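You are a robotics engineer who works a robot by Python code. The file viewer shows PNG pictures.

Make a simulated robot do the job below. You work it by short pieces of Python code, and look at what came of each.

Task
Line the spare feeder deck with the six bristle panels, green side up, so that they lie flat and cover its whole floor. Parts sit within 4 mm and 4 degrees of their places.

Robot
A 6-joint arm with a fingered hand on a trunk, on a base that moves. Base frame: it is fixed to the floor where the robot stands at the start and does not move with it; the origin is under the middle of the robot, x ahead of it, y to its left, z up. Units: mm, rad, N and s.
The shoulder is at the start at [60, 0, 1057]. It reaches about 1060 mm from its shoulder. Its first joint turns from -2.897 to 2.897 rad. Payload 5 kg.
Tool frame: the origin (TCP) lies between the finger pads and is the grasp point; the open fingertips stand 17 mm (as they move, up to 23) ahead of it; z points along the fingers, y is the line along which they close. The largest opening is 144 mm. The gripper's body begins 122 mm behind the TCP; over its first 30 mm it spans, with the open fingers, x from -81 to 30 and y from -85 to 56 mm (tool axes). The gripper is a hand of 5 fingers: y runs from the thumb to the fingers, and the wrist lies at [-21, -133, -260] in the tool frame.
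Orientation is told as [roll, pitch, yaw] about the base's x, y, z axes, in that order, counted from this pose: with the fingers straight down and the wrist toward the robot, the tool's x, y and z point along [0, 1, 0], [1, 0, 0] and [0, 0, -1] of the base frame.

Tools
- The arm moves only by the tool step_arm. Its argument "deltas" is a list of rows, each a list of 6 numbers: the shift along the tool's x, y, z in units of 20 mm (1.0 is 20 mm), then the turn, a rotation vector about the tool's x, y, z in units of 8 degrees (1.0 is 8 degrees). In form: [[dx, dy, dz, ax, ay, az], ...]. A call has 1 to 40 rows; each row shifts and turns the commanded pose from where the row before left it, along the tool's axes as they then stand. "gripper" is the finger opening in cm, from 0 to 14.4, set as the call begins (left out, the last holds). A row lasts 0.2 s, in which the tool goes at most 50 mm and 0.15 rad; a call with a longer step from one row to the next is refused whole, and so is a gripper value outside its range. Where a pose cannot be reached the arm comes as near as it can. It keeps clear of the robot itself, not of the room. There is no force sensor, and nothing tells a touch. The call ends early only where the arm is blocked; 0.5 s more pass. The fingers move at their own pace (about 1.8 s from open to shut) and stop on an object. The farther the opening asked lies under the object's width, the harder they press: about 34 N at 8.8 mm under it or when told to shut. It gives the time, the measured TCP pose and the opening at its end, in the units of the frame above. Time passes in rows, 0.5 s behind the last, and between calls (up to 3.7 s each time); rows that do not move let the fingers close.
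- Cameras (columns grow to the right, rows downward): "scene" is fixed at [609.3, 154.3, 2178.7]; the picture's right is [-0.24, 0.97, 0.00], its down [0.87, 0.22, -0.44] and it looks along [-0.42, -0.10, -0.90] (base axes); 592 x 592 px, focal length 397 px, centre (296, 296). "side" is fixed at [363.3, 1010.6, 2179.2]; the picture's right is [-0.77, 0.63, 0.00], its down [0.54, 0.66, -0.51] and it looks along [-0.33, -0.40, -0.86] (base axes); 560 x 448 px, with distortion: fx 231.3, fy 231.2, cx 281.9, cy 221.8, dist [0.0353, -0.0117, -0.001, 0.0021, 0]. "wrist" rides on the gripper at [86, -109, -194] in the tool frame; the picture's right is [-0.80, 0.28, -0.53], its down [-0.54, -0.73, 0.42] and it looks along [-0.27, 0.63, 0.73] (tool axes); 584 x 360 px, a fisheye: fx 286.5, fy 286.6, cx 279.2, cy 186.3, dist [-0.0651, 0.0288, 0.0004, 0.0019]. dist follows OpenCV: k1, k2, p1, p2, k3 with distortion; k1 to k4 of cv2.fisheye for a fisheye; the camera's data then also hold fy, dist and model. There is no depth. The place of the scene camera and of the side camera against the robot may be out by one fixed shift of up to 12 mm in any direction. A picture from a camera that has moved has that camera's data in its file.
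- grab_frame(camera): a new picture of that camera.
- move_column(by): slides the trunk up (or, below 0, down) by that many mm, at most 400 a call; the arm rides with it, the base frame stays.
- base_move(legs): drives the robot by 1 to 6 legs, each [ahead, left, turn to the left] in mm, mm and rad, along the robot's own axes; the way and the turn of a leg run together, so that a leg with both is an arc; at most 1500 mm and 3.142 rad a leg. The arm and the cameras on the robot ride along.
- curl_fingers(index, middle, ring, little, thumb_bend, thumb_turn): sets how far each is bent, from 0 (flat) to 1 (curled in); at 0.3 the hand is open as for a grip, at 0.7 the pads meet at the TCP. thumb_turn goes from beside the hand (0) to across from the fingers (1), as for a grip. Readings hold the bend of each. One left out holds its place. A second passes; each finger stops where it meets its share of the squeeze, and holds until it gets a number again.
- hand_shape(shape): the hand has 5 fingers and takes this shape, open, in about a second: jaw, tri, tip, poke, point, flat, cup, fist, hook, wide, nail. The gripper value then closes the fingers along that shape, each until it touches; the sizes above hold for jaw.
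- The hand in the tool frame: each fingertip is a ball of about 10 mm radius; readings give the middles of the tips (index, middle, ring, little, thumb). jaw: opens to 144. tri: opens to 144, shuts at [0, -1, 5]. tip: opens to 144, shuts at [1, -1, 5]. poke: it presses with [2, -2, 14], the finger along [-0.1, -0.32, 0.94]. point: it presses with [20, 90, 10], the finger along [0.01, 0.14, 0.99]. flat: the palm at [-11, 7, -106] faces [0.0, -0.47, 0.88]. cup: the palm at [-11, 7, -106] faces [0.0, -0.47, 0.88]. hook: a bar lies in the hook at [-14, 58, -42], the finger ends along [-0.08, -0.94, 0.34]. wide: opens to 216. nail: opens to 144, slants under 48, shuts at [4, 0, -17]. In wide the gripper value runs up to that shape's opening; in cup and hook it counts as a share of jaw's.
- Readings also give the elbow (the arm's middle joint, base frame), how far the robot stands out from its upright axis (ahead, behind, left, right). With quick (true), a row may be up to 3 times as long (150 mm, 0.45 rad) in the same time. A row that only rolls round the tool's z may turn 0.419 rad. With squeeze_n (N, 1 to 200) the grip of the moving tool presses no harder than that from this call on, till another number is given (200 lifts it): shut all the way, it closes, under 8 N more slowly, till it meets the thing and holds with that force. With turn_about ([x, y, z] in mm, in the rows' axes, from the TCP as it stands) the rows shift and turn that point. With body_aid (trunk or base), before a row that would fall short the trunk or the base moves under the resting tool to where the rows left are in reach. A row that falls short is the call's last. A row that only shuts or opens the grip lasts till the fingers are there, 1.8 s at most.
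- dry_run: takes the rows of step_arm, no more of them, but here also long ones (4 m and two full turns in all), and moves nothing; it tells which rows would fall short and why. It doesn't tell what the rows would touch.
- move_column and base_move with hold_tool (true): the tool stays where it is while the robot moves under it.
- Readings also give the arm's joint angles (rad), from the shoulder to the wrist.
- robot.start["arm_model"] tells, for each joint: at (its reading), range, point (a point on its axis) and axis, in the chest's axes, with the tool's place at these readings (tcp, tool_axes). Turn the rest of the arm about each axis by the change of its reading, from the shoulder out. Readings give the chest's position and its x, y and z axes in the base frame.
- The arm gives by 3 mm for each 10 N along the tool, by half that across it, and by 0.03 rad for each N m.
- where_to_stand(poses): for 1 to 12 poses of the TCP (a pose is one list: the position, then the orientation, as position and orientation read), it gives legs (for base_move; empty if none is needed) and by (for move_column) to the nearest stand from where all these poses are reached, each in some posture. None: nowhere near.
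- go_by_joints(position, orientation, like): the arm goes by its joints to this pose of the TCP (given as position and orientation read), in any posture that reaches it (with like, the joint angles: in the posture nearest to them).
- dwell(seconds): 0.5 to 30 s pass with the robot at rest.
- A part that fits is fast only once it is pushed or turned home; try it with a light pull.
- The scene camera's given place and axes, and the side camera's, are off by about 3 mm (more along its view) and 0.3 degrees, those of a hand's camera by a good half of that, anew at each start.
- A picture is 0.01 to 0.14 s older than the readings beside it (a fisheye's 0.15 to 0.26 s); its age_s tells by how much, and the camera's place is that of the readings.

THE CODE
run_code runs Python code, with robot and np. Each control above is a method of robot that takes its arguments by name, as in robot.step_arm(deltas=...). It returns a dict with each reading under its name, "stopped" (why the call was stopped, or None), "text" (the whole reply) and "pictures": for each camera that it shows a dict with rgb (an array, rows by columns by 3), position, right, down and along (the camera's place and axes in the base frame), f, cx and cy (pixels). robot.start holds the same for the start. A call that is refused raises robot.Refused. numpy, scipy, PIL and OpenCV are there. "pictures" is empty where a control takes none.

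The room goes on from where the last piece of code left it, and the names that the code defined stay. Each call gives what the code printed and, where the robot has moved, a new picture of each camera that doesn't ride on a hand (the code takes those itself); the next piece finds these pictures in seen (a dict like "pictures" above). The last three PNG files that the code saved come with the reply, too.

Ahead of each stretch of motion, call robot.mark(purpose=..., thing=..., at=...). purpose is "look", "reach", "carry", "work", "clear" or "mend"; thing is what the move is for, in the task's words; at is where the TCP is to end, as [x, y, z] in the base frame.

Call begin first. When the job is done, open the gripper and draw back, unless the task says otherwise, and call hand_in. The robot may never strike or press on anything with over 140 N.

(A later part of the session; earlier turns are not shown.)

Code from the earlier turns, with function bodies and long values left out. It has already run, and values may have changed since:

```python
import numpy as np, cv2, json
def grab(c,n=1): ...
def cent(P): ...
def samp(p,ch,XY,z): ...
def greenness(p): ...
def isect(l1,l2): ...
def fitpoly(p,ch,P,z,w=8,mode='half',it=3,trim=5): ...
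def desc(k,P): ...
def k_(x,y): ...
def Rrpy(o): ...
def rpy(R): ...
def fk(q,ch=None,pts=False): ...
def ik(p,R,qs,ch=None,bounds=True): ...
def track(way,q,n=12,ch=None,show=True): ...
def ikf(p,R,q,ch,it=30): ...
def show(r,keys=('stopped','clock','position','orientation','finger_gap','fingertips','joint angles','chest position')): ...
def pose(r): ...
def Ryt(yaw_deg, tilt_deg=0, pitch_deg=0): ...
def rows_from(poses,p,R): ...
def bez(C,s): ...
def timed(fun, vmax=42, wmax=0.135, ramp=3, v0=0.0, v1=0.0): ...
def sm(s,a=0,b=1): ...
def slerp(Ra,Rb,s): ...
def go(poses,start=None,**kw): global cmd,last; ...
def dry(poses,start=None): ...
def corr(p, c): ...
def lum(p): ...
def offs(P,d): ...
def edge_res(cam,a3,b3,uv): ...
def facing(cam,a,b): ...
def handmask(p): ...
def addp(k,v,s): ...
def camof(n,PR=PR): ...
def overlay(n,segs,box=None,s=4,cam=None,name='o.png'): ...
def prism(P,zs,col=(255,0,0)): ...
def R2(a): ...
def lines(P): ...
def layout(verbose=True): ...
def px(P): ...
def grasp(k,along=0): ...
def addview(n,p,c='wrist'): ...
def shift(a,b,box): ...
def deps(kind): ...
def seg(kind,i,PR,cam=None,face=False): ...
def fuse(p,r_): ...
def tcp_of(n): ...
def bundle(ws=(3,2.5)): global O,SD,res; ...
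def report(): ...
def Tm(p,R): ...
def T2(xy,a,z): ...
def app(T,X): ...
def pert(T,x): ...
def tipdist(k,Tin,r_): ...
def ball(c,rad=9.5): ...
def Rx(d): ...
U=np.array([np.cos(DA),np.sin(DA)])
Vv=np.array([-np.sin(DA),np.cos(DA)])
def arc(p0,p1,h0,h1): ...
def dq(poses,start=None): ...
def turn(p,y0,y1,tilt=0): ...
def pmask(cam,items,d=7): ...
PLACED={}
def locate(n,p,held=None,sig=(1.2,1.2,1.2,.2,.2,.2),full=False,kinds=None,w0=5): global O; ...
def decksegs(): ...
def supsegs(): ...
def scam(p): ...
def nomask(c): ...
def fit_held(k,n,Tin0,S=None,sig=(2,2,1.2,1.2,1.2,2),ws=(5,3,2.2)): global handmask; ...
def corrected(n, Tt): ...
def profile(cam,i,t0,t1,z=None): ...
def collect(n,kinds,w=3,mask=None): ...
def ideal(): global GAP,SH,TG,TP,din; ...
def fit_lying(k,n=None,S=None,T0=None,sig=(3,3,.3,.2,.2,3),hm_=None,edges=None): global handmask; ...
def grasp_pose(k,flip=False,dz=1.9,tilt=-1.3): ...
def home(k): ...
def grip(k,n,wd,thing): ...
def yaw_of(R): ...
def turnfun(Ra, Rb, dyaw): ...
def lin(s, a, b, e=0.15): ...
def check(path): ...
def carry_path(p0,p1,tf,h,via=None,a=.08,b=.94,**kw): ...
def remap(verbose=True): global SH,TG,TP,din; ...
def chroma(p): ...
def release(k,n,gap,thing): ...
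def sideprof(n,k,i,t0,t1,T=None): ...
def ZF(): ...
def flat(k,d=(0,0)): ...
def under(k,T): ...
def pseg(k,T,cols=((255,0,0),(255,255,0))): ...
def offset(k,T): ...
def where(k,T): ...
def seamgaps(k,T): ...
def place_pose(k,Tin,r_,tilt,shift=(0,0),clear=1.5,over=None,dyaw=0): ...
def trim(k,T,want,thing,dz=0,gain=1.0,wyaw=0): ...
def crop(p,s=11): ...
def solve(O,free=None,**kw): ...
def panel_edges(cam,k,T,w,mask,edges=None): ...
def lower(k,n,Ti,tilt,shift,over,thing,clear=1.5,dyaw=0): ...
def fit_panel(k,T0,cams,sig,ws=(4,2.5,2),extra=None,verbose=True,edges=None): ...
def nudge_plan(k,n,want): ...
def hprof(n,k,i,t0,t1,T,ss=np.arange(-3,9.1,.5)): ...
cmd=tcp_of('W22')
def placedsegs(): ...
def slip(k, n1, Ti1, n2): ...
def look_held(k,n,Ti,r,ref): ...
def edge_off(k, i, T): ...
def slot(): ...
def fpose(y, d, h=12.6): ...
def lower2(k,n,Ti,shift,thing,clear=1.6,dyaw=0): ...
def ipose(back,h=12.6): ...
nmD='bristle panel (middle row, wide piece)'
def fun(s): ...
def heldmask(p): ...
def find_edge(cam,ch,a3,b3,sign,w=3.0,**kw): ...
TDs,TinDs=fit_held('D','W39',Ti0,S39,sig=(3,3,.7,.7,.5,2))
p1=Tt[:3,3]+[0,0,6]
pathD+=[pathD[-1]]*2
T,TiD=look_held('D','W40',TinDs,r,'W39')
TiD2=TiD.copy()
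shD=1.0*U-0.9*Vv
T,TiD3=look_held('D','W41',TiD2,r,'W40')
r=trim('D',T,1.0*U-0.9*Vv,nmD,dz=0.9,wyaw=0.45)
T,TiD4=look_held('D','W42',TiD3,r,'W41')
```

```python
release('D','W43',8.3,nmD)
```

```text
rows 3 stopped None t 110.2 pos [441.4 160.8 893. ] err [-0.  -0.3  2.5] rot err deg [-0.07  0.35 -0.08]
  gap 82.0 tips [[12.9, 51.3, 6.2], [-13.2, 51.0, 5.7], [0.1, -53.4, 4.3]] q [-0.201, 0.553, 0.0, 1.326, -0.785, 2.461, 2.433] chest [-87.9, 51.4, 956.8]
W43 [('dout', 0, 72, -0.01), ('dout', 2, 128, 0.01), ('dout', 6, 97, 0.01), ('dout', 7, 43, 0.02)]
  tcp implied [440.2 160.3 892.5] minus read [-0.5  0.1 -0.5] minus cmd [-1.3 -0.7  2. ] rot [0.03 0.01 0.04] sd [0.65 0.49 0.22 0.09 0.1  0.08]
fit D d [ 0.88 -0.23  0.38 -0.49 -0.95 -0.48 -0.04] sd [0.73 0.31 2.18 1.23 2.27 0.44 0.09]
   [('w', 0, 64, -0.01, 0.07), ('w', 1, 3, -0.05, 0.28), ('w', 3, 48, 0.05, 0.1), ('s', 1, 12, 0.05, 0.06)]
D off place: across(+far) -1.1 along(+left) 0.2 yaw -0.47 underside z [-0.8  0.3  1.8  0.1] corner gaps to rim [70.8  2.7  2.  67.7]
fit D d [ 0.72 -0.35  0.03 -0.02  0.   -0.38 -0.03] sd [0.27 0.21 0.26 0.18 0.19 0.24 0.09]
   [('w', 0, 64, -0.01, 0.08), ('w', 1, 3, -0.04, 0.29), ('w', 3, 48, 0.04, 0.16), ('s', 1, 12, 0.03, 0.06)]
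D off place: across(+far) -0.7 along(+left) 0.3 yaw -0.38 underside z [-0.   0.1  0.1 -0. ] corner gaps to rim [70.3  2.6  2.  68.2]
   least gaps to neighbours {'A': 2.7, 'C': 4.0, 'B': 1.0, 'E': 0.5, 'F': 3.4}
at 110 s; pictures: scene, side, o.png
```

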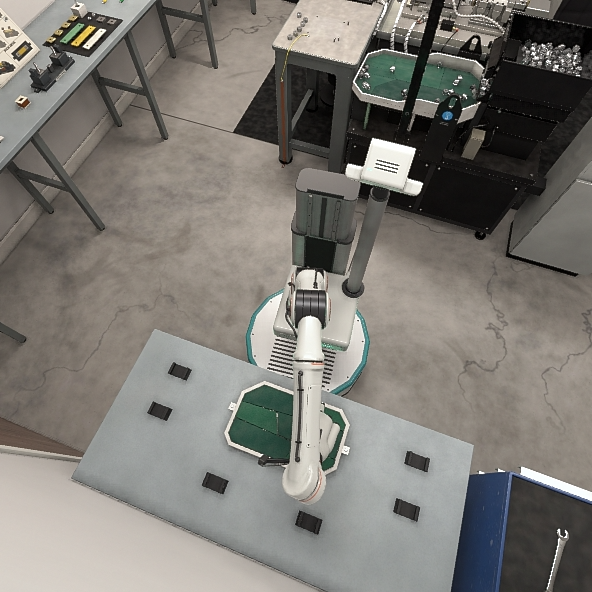

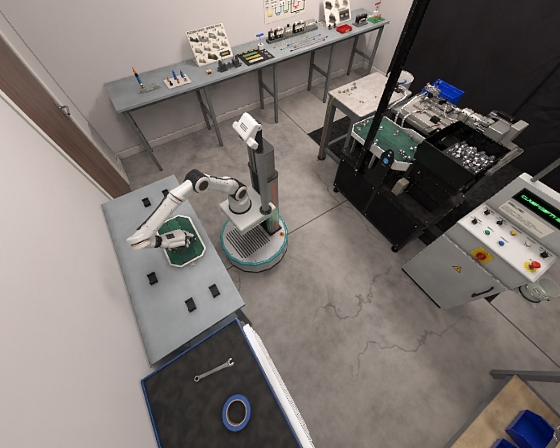

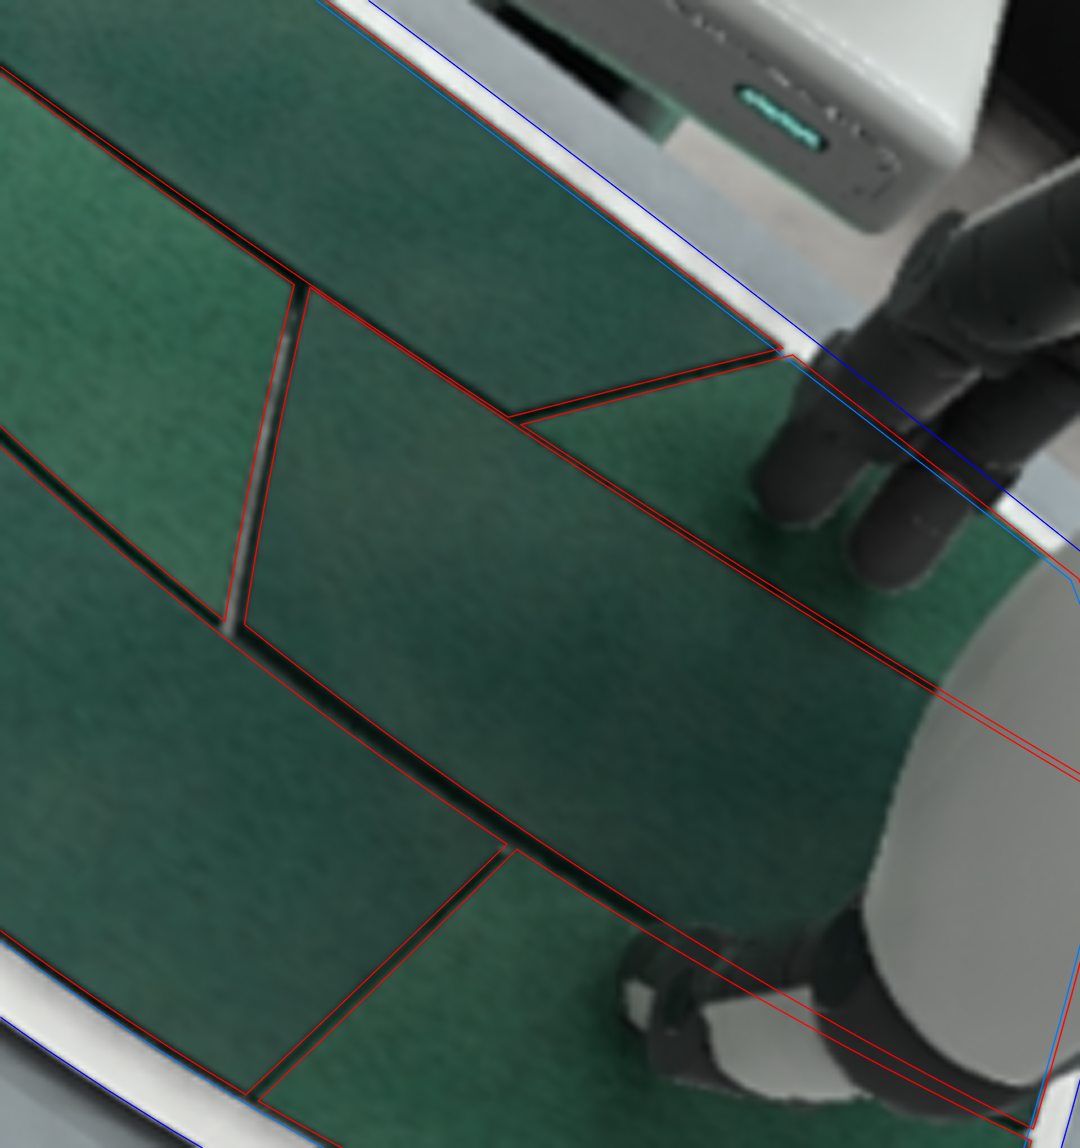

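```python
p0,Ra=cmd; pe=np.array([390.,410.,1010.]); Rb=Ryt(-148,0); tf=turnfun(Ra,Rb,34)
ctrl=[p0,p0+[0,0,90],np.array([425.,270.,1010.]),pe]
def fun(s): return bez(ctrl,s),tf(sm(s,.12,1),sm(s,.12,1))
pathR=timed(fun,vmax=40,wmax=.146,ramp=3); pathR+=[pathR[-1]]*1
if check(pathR):
    robot.mark(purpose='clear',thing='spare feeder deck with the six bristle panels',at=pe.tolist())
    r=go(pathR,gripper=11)
    Wn=fuse(grab('wrist',8),r); Sn=grab('scene',8); Wn['S']=Sn
    locate('W44',Wn,sig=(1,1,1,.15,.15,.15))
    overlay('W44',[],(0,0,330,300),3.4)
```

```text
rows 12 wall dist wrist 234 cam 253
[(441, 161, 899, 177), (440, 165, 919, 177), (438, 181, 948, 179), (433, 209, 972, -174), (427, 242, 987, -166), (420, 277, 997, -160), (412, 312, 1004, -154), (404, 348, 1007, -150), (397, 381, 1009, -148), (392, 401, 1009, -148), (390, 410, 1010, -147), (390, 410, 1010, -147)]
would fall short: row 4, 5, 6, 7, 8, 9, 11 (row 4: joint 5 at its end (1 is at the shoulder); short by 13.0 mm and 0.035 rad; the last pose is in reach with the trunk moved by 150.0 mm; with body_aid the robot looks for a place from which the rows are in reach)
at 110 s; pictures: scene, side
```

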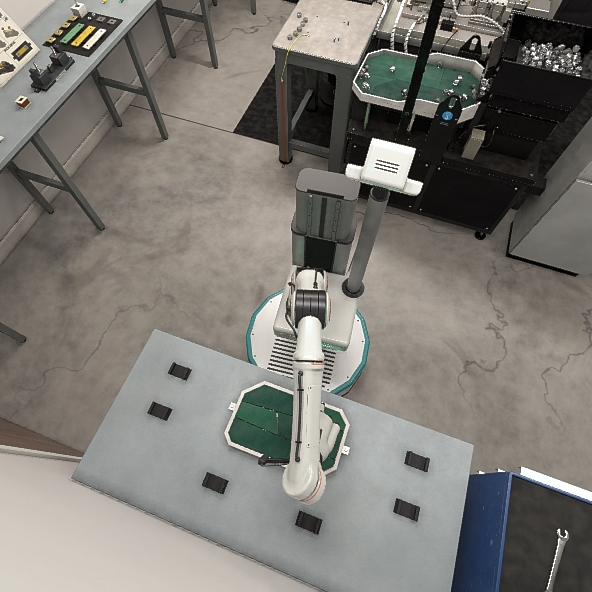

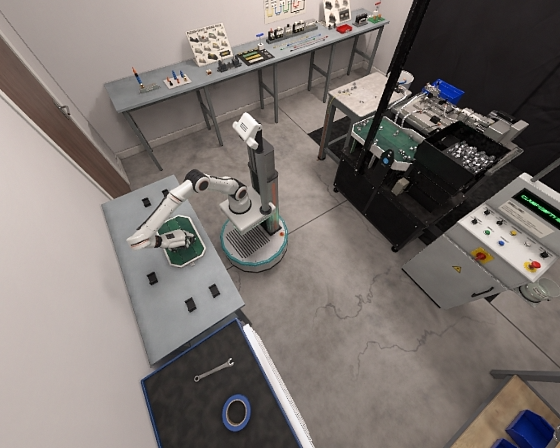

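```python
def retreat(pe,yaw,tilt):
    p0,Ra=cmd; pe=np.array(pe,float); Rb=Ryt(yaw,tilt); tf=turnfun(Ra,Rb,(yaw+360)-177.4)
    ctrl=[p0,p0+[0,0,70],np.array([435.,260.,pe[2]]),pe]
    def fun(s): return bez(ctrl,s),tf(sm(s,.1,1),sm(s,.08,.8))
    path=timed(fun,vmax=40,wmax=.146,ramp=3); return path+[path[-1]]
for tl in (15,-15):
    path=retreat((410,410,1000),-135,tl); print('tilt',tl,'wrist',(path[-1][0]+path[-1][1]@[-21,-133,-260]).round(0)); check(path)
```

```text
tilt 15 wrist [ 438.  468. 1286.]
rows 13 wall dist wrist 234 cam 253
[(441, 161, 898, 177), (441, 166, 918, 177), (439, 184, 943, -177), (437, 204, 958, -170), (435, 226, 970, -163), (432, 250, 979, -156), (429, 279, 987, -149), (424, 314, 993, -142), (419, 349, 997, -138), (414, 381, 999, -135), (411, 401, 999, -135), (410, 410, 1000, -135), (410, 410, 1000, -135)]
every row is in reach
tilt -15 wrist [ 534.  563. 1217.]
rows 12 wall dist wrist 228 cam 220
[(441, 161, 899, 177), (440, 168, 921, 177), (439, 188, 946, -176), (436, 211, 962, -168), (434, 236, 974, -160), (430, 266, 984, -152), (426, 303, 992, -144), (420, 343, 997, -138), (415, 378, 999, -135), (411, 400, 999, -135), (410, 410, 1000, -135), (410, 410, 1000, -135)]
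would fall short: row 3, 4, 5, 6, 7, 8, 9, 10 (row 3: joint 5 at its end (1 is at the shoulder); short by 12.0 mm and 0.035 rad; no clear posture reaches the last pose from here; it does with the base 200.0 mm ahead and 0.0 to the left and the trunk moved by 150.0; it does with the tool turned by [0.367, -0.367, 0.0] rad about the base axes; with body_aid the robot looks for a place from which the rows are in reach)
at 110 s; pictures: scene, side
```

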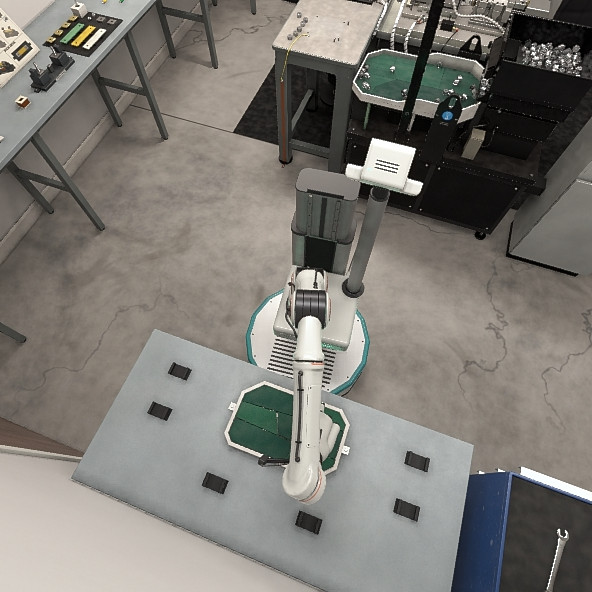

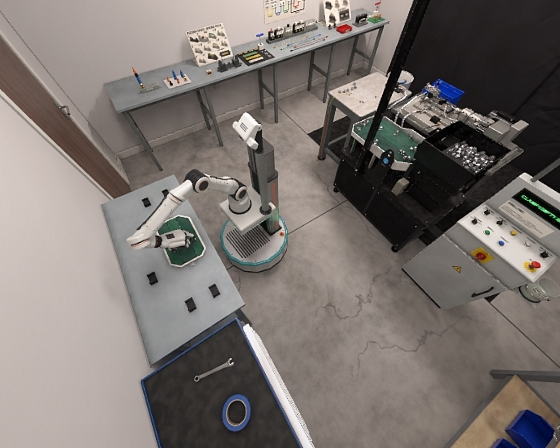

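```python
pathR=retreat((410,410,1000),-135,15)
robot.mark(purpose='clear',thing='spare feeder deck with the six bristle panels',at=[410,410,1000])
r=go(pathR,gripper=11)
Wn=fuse(grab('wrist',8),r); Sn=grab('scene',8); Wn['S']=Sn
locate('W44',Wn,sig=(1,1,1,.15,.15,.15))
overlay('W44',[],(0,0,330,300),3.4)
```

```text
rows 13 stopped None t 113.1 pos [ 409.6  409.  1000.4] err [-0.4 -1.   0.4] rot err deg [-0.36  0.36  0.07]
  gap 109.5 tips [[13.2, 64.2, 6.1], [-12.6, 63.4, 5.6], [-0.2, -66.9, 3.9]] q [-0.733, 0.552, 0.0, 0.995, -1.112, 2.628, 1.993] chest [-88.8, 52.2, 957.0]
W44 [('dout', 2, 76, -0.05), ('dout', 3, 29, 0.07), ('dout', 4, 66, -0.03), ('dout', 5, 19, -0.03), ('dout', 6, 81, -0.03)]
  tcp implied [ 409.2  409.6 1002.6] minus read [-0.2  0.1  0.9] minus cmd [-0.8 -0.4  2.6] rot [-0.09  0.02  0.  ] sd [0.66 0.62 0.5  0.1  0.1  0.09]
at 113 s; pictures: scene, side, o.png
```

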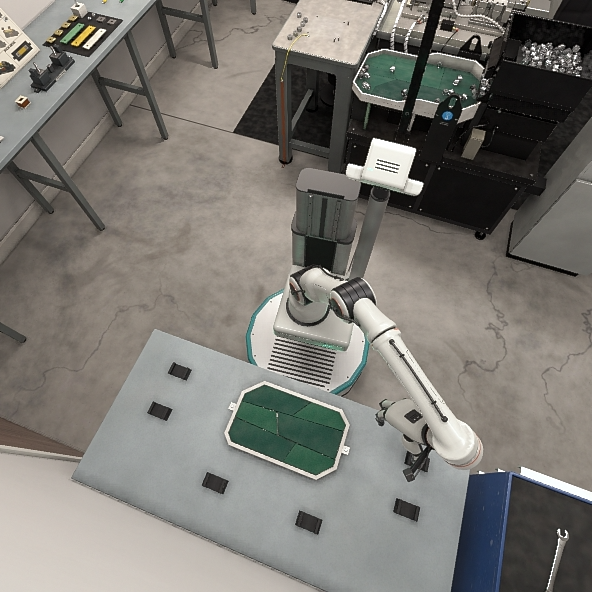

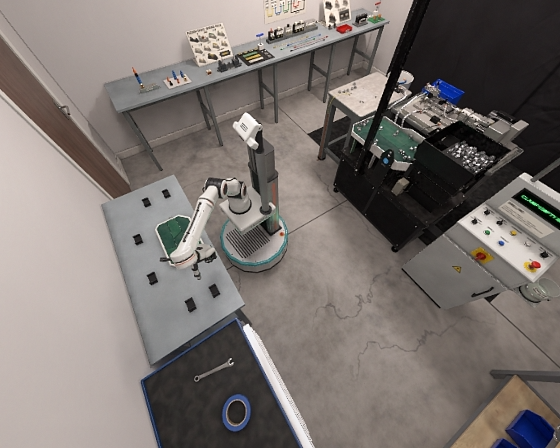

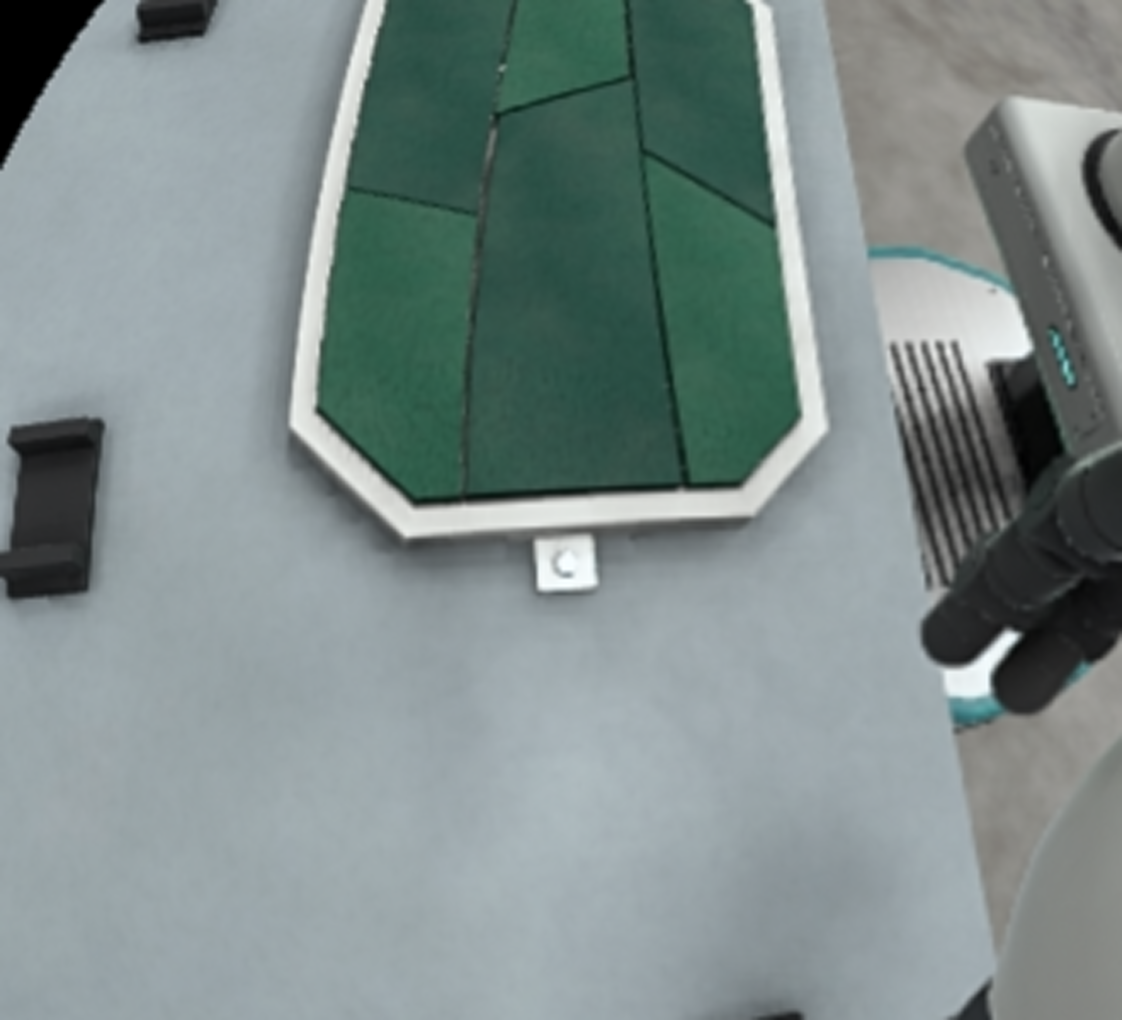

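```python
import io,contextlib
for k in 'ACBEFD':
    for view,S_ in (('W44',Sn),('W43',Sn)):
        buf=io.StringIO()
        try:
            with contextlib.redirect_stdout(buf): Tk=fit_lying(k,view,S_,PLACED[k],sig=(3,3,2,2,2,2))
            print(view,buf.getvalue().strip().split('\n')[-1])
        except Exception as e: print(k,view,'err',e)
overlay('W44',decksegs()+placedsegs(),(70,0,260,180),5.5)
from PIL import Image
Image.fromarray(np.clip(Sn['rgb'],0,255).astype('uint8')).crop((215,370,360,490)).resize((1160,960),Image.BICUBIC).save('final_scene.png')
```

```text
W44 A off place: across(+far) 0.9 along(+left) 0.1 yaw -0.26 underside z [ 1.3  1.6  0.5 -0.7  0.3] corner gaps to rim [ 1.6  2.4 64.9  2.1  1.6]
W43 A off place: across(+far) 1.1 along(+left) 0.5 yaw 0.04 underside z [-0.4 -0.1  1.5  0.8 -0.5] corner gaps to rim [ 1.6  2.2 64.4  1.5  1.5]
W44 C off place: across(+far) 0.8 along(+left) -1.1 yaw -0.18 underside z [-5.9 -5.5  0.1  1.4 -5.4] corner gaps to rim [ 1.5  1.4  1.5 64.4  1.7]
W43 C off place: across(+far) 1.2 along(+left) -0.2 yaw -0.20 underside z [-1.3 -1.1  1.3  1.7 -1.2] corner gaps to rim [ 1.9  1.7  1.1 64.   2.6]
W44 B off place: across(+far) -0.1 along(+left) 0.8 yaw -0.09 underside z [ 0.2  2.   1.6  0.7 -0.5] corner gaps to rim [64.4  1.9  1.8  2.   2.5]
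W43 B off place: across(+far) -0.4 along(+left) 0.9 yaw 0.00 underside z [ 1.2  0.5 -0.  -0.7 -0.5] corner gaps to rim [64.2  1.7  1.7  1.7  2.2]
W44 E off place: across(+far) 0.0 along(+left) 0.5 yaw -0.68 underside z [ 4.2 -1.9 -3.2 -3.   3.2] corner gaps to rim [ 3.9  2.1  2.1  2.7 65.6]
W43 E off place: across(+far) -1.5 along(+left) -0.3 yaw -0.10 underside z [-0.5 -1.  -0.7 -0.5 -0. ] corner gaps to rim [ 1.3  1.1  1.2  2.2 63.4]
W44 F off place: across(+far) 0.2 along(+left) -1.8 yaw -0.60 underside z [-4.   1.8 -3.9 -7.7] corner gaps to rim [ 0.6 68.2 70.6  1.1]
W43 F off place: across(+far) -0.2 along(+left) -1.1 yaw -0.71 underside z [-0.6  0.3 -0.  -0.7] corner gaps to rim [ 1.2 68.2 70.3  1.8]
W44 D off place: across(+far) -1.7 along(+left) 0.4 yaw -0.23 underside z [-1.   2.5  2.4 -1.5] corner gaps to rim [71.   2.4  2.  67.6]
W43 D off place: across(+far) -1.0 along(+left) 0.2 yaw -0.50 underside z [-1.   0.3  1.2 -0.5] corner gaps to rim [70.8  2.7  2.  67.7]
at 113 s; pictures: o.png, final_scene.png
```

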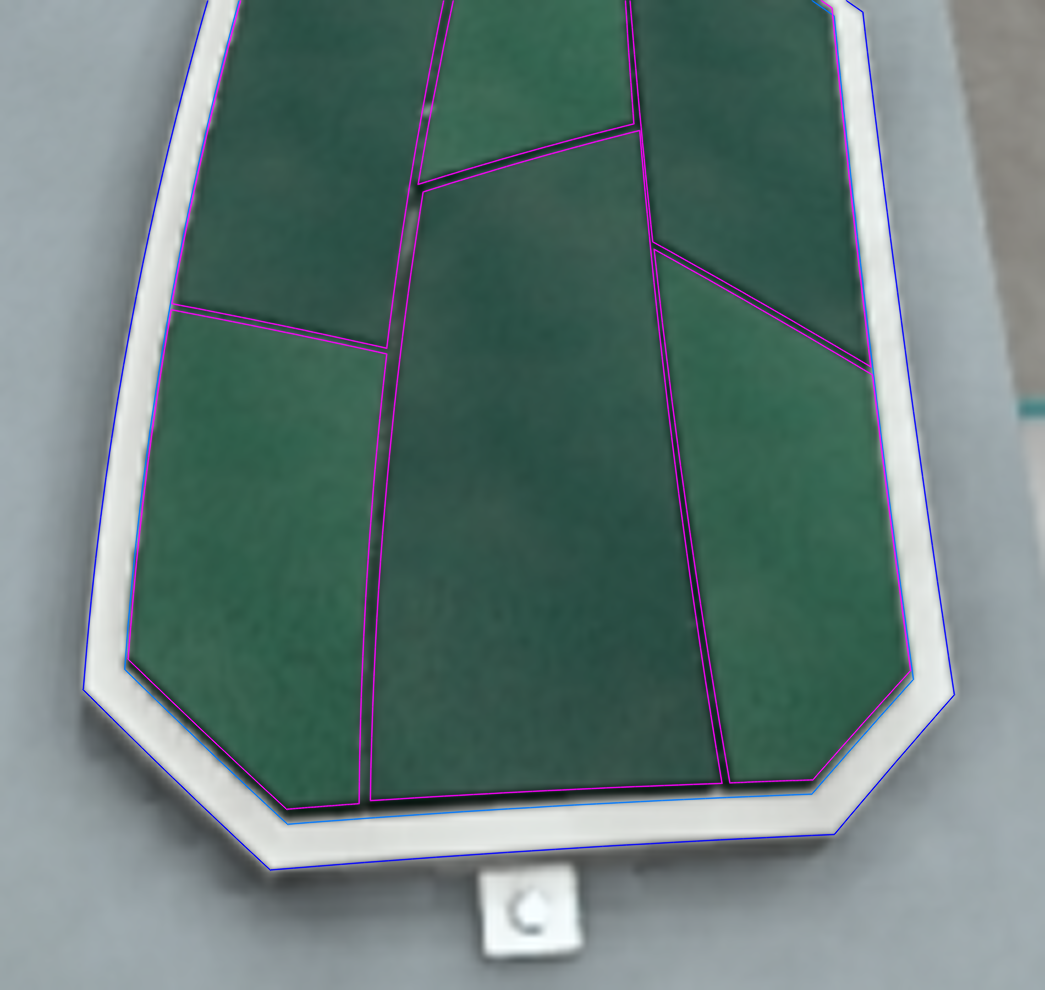

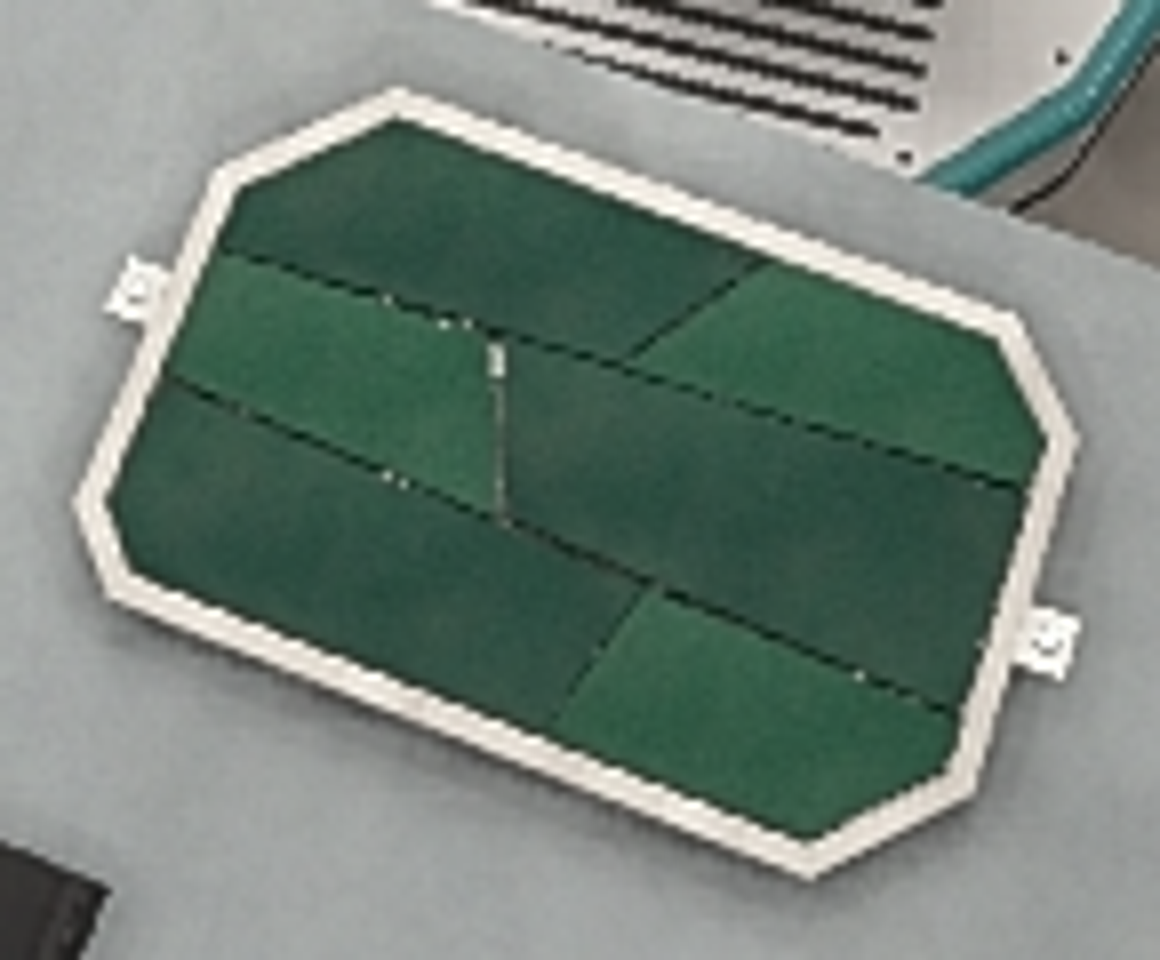

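Request:
hand_in()

```text
Handed in.
```

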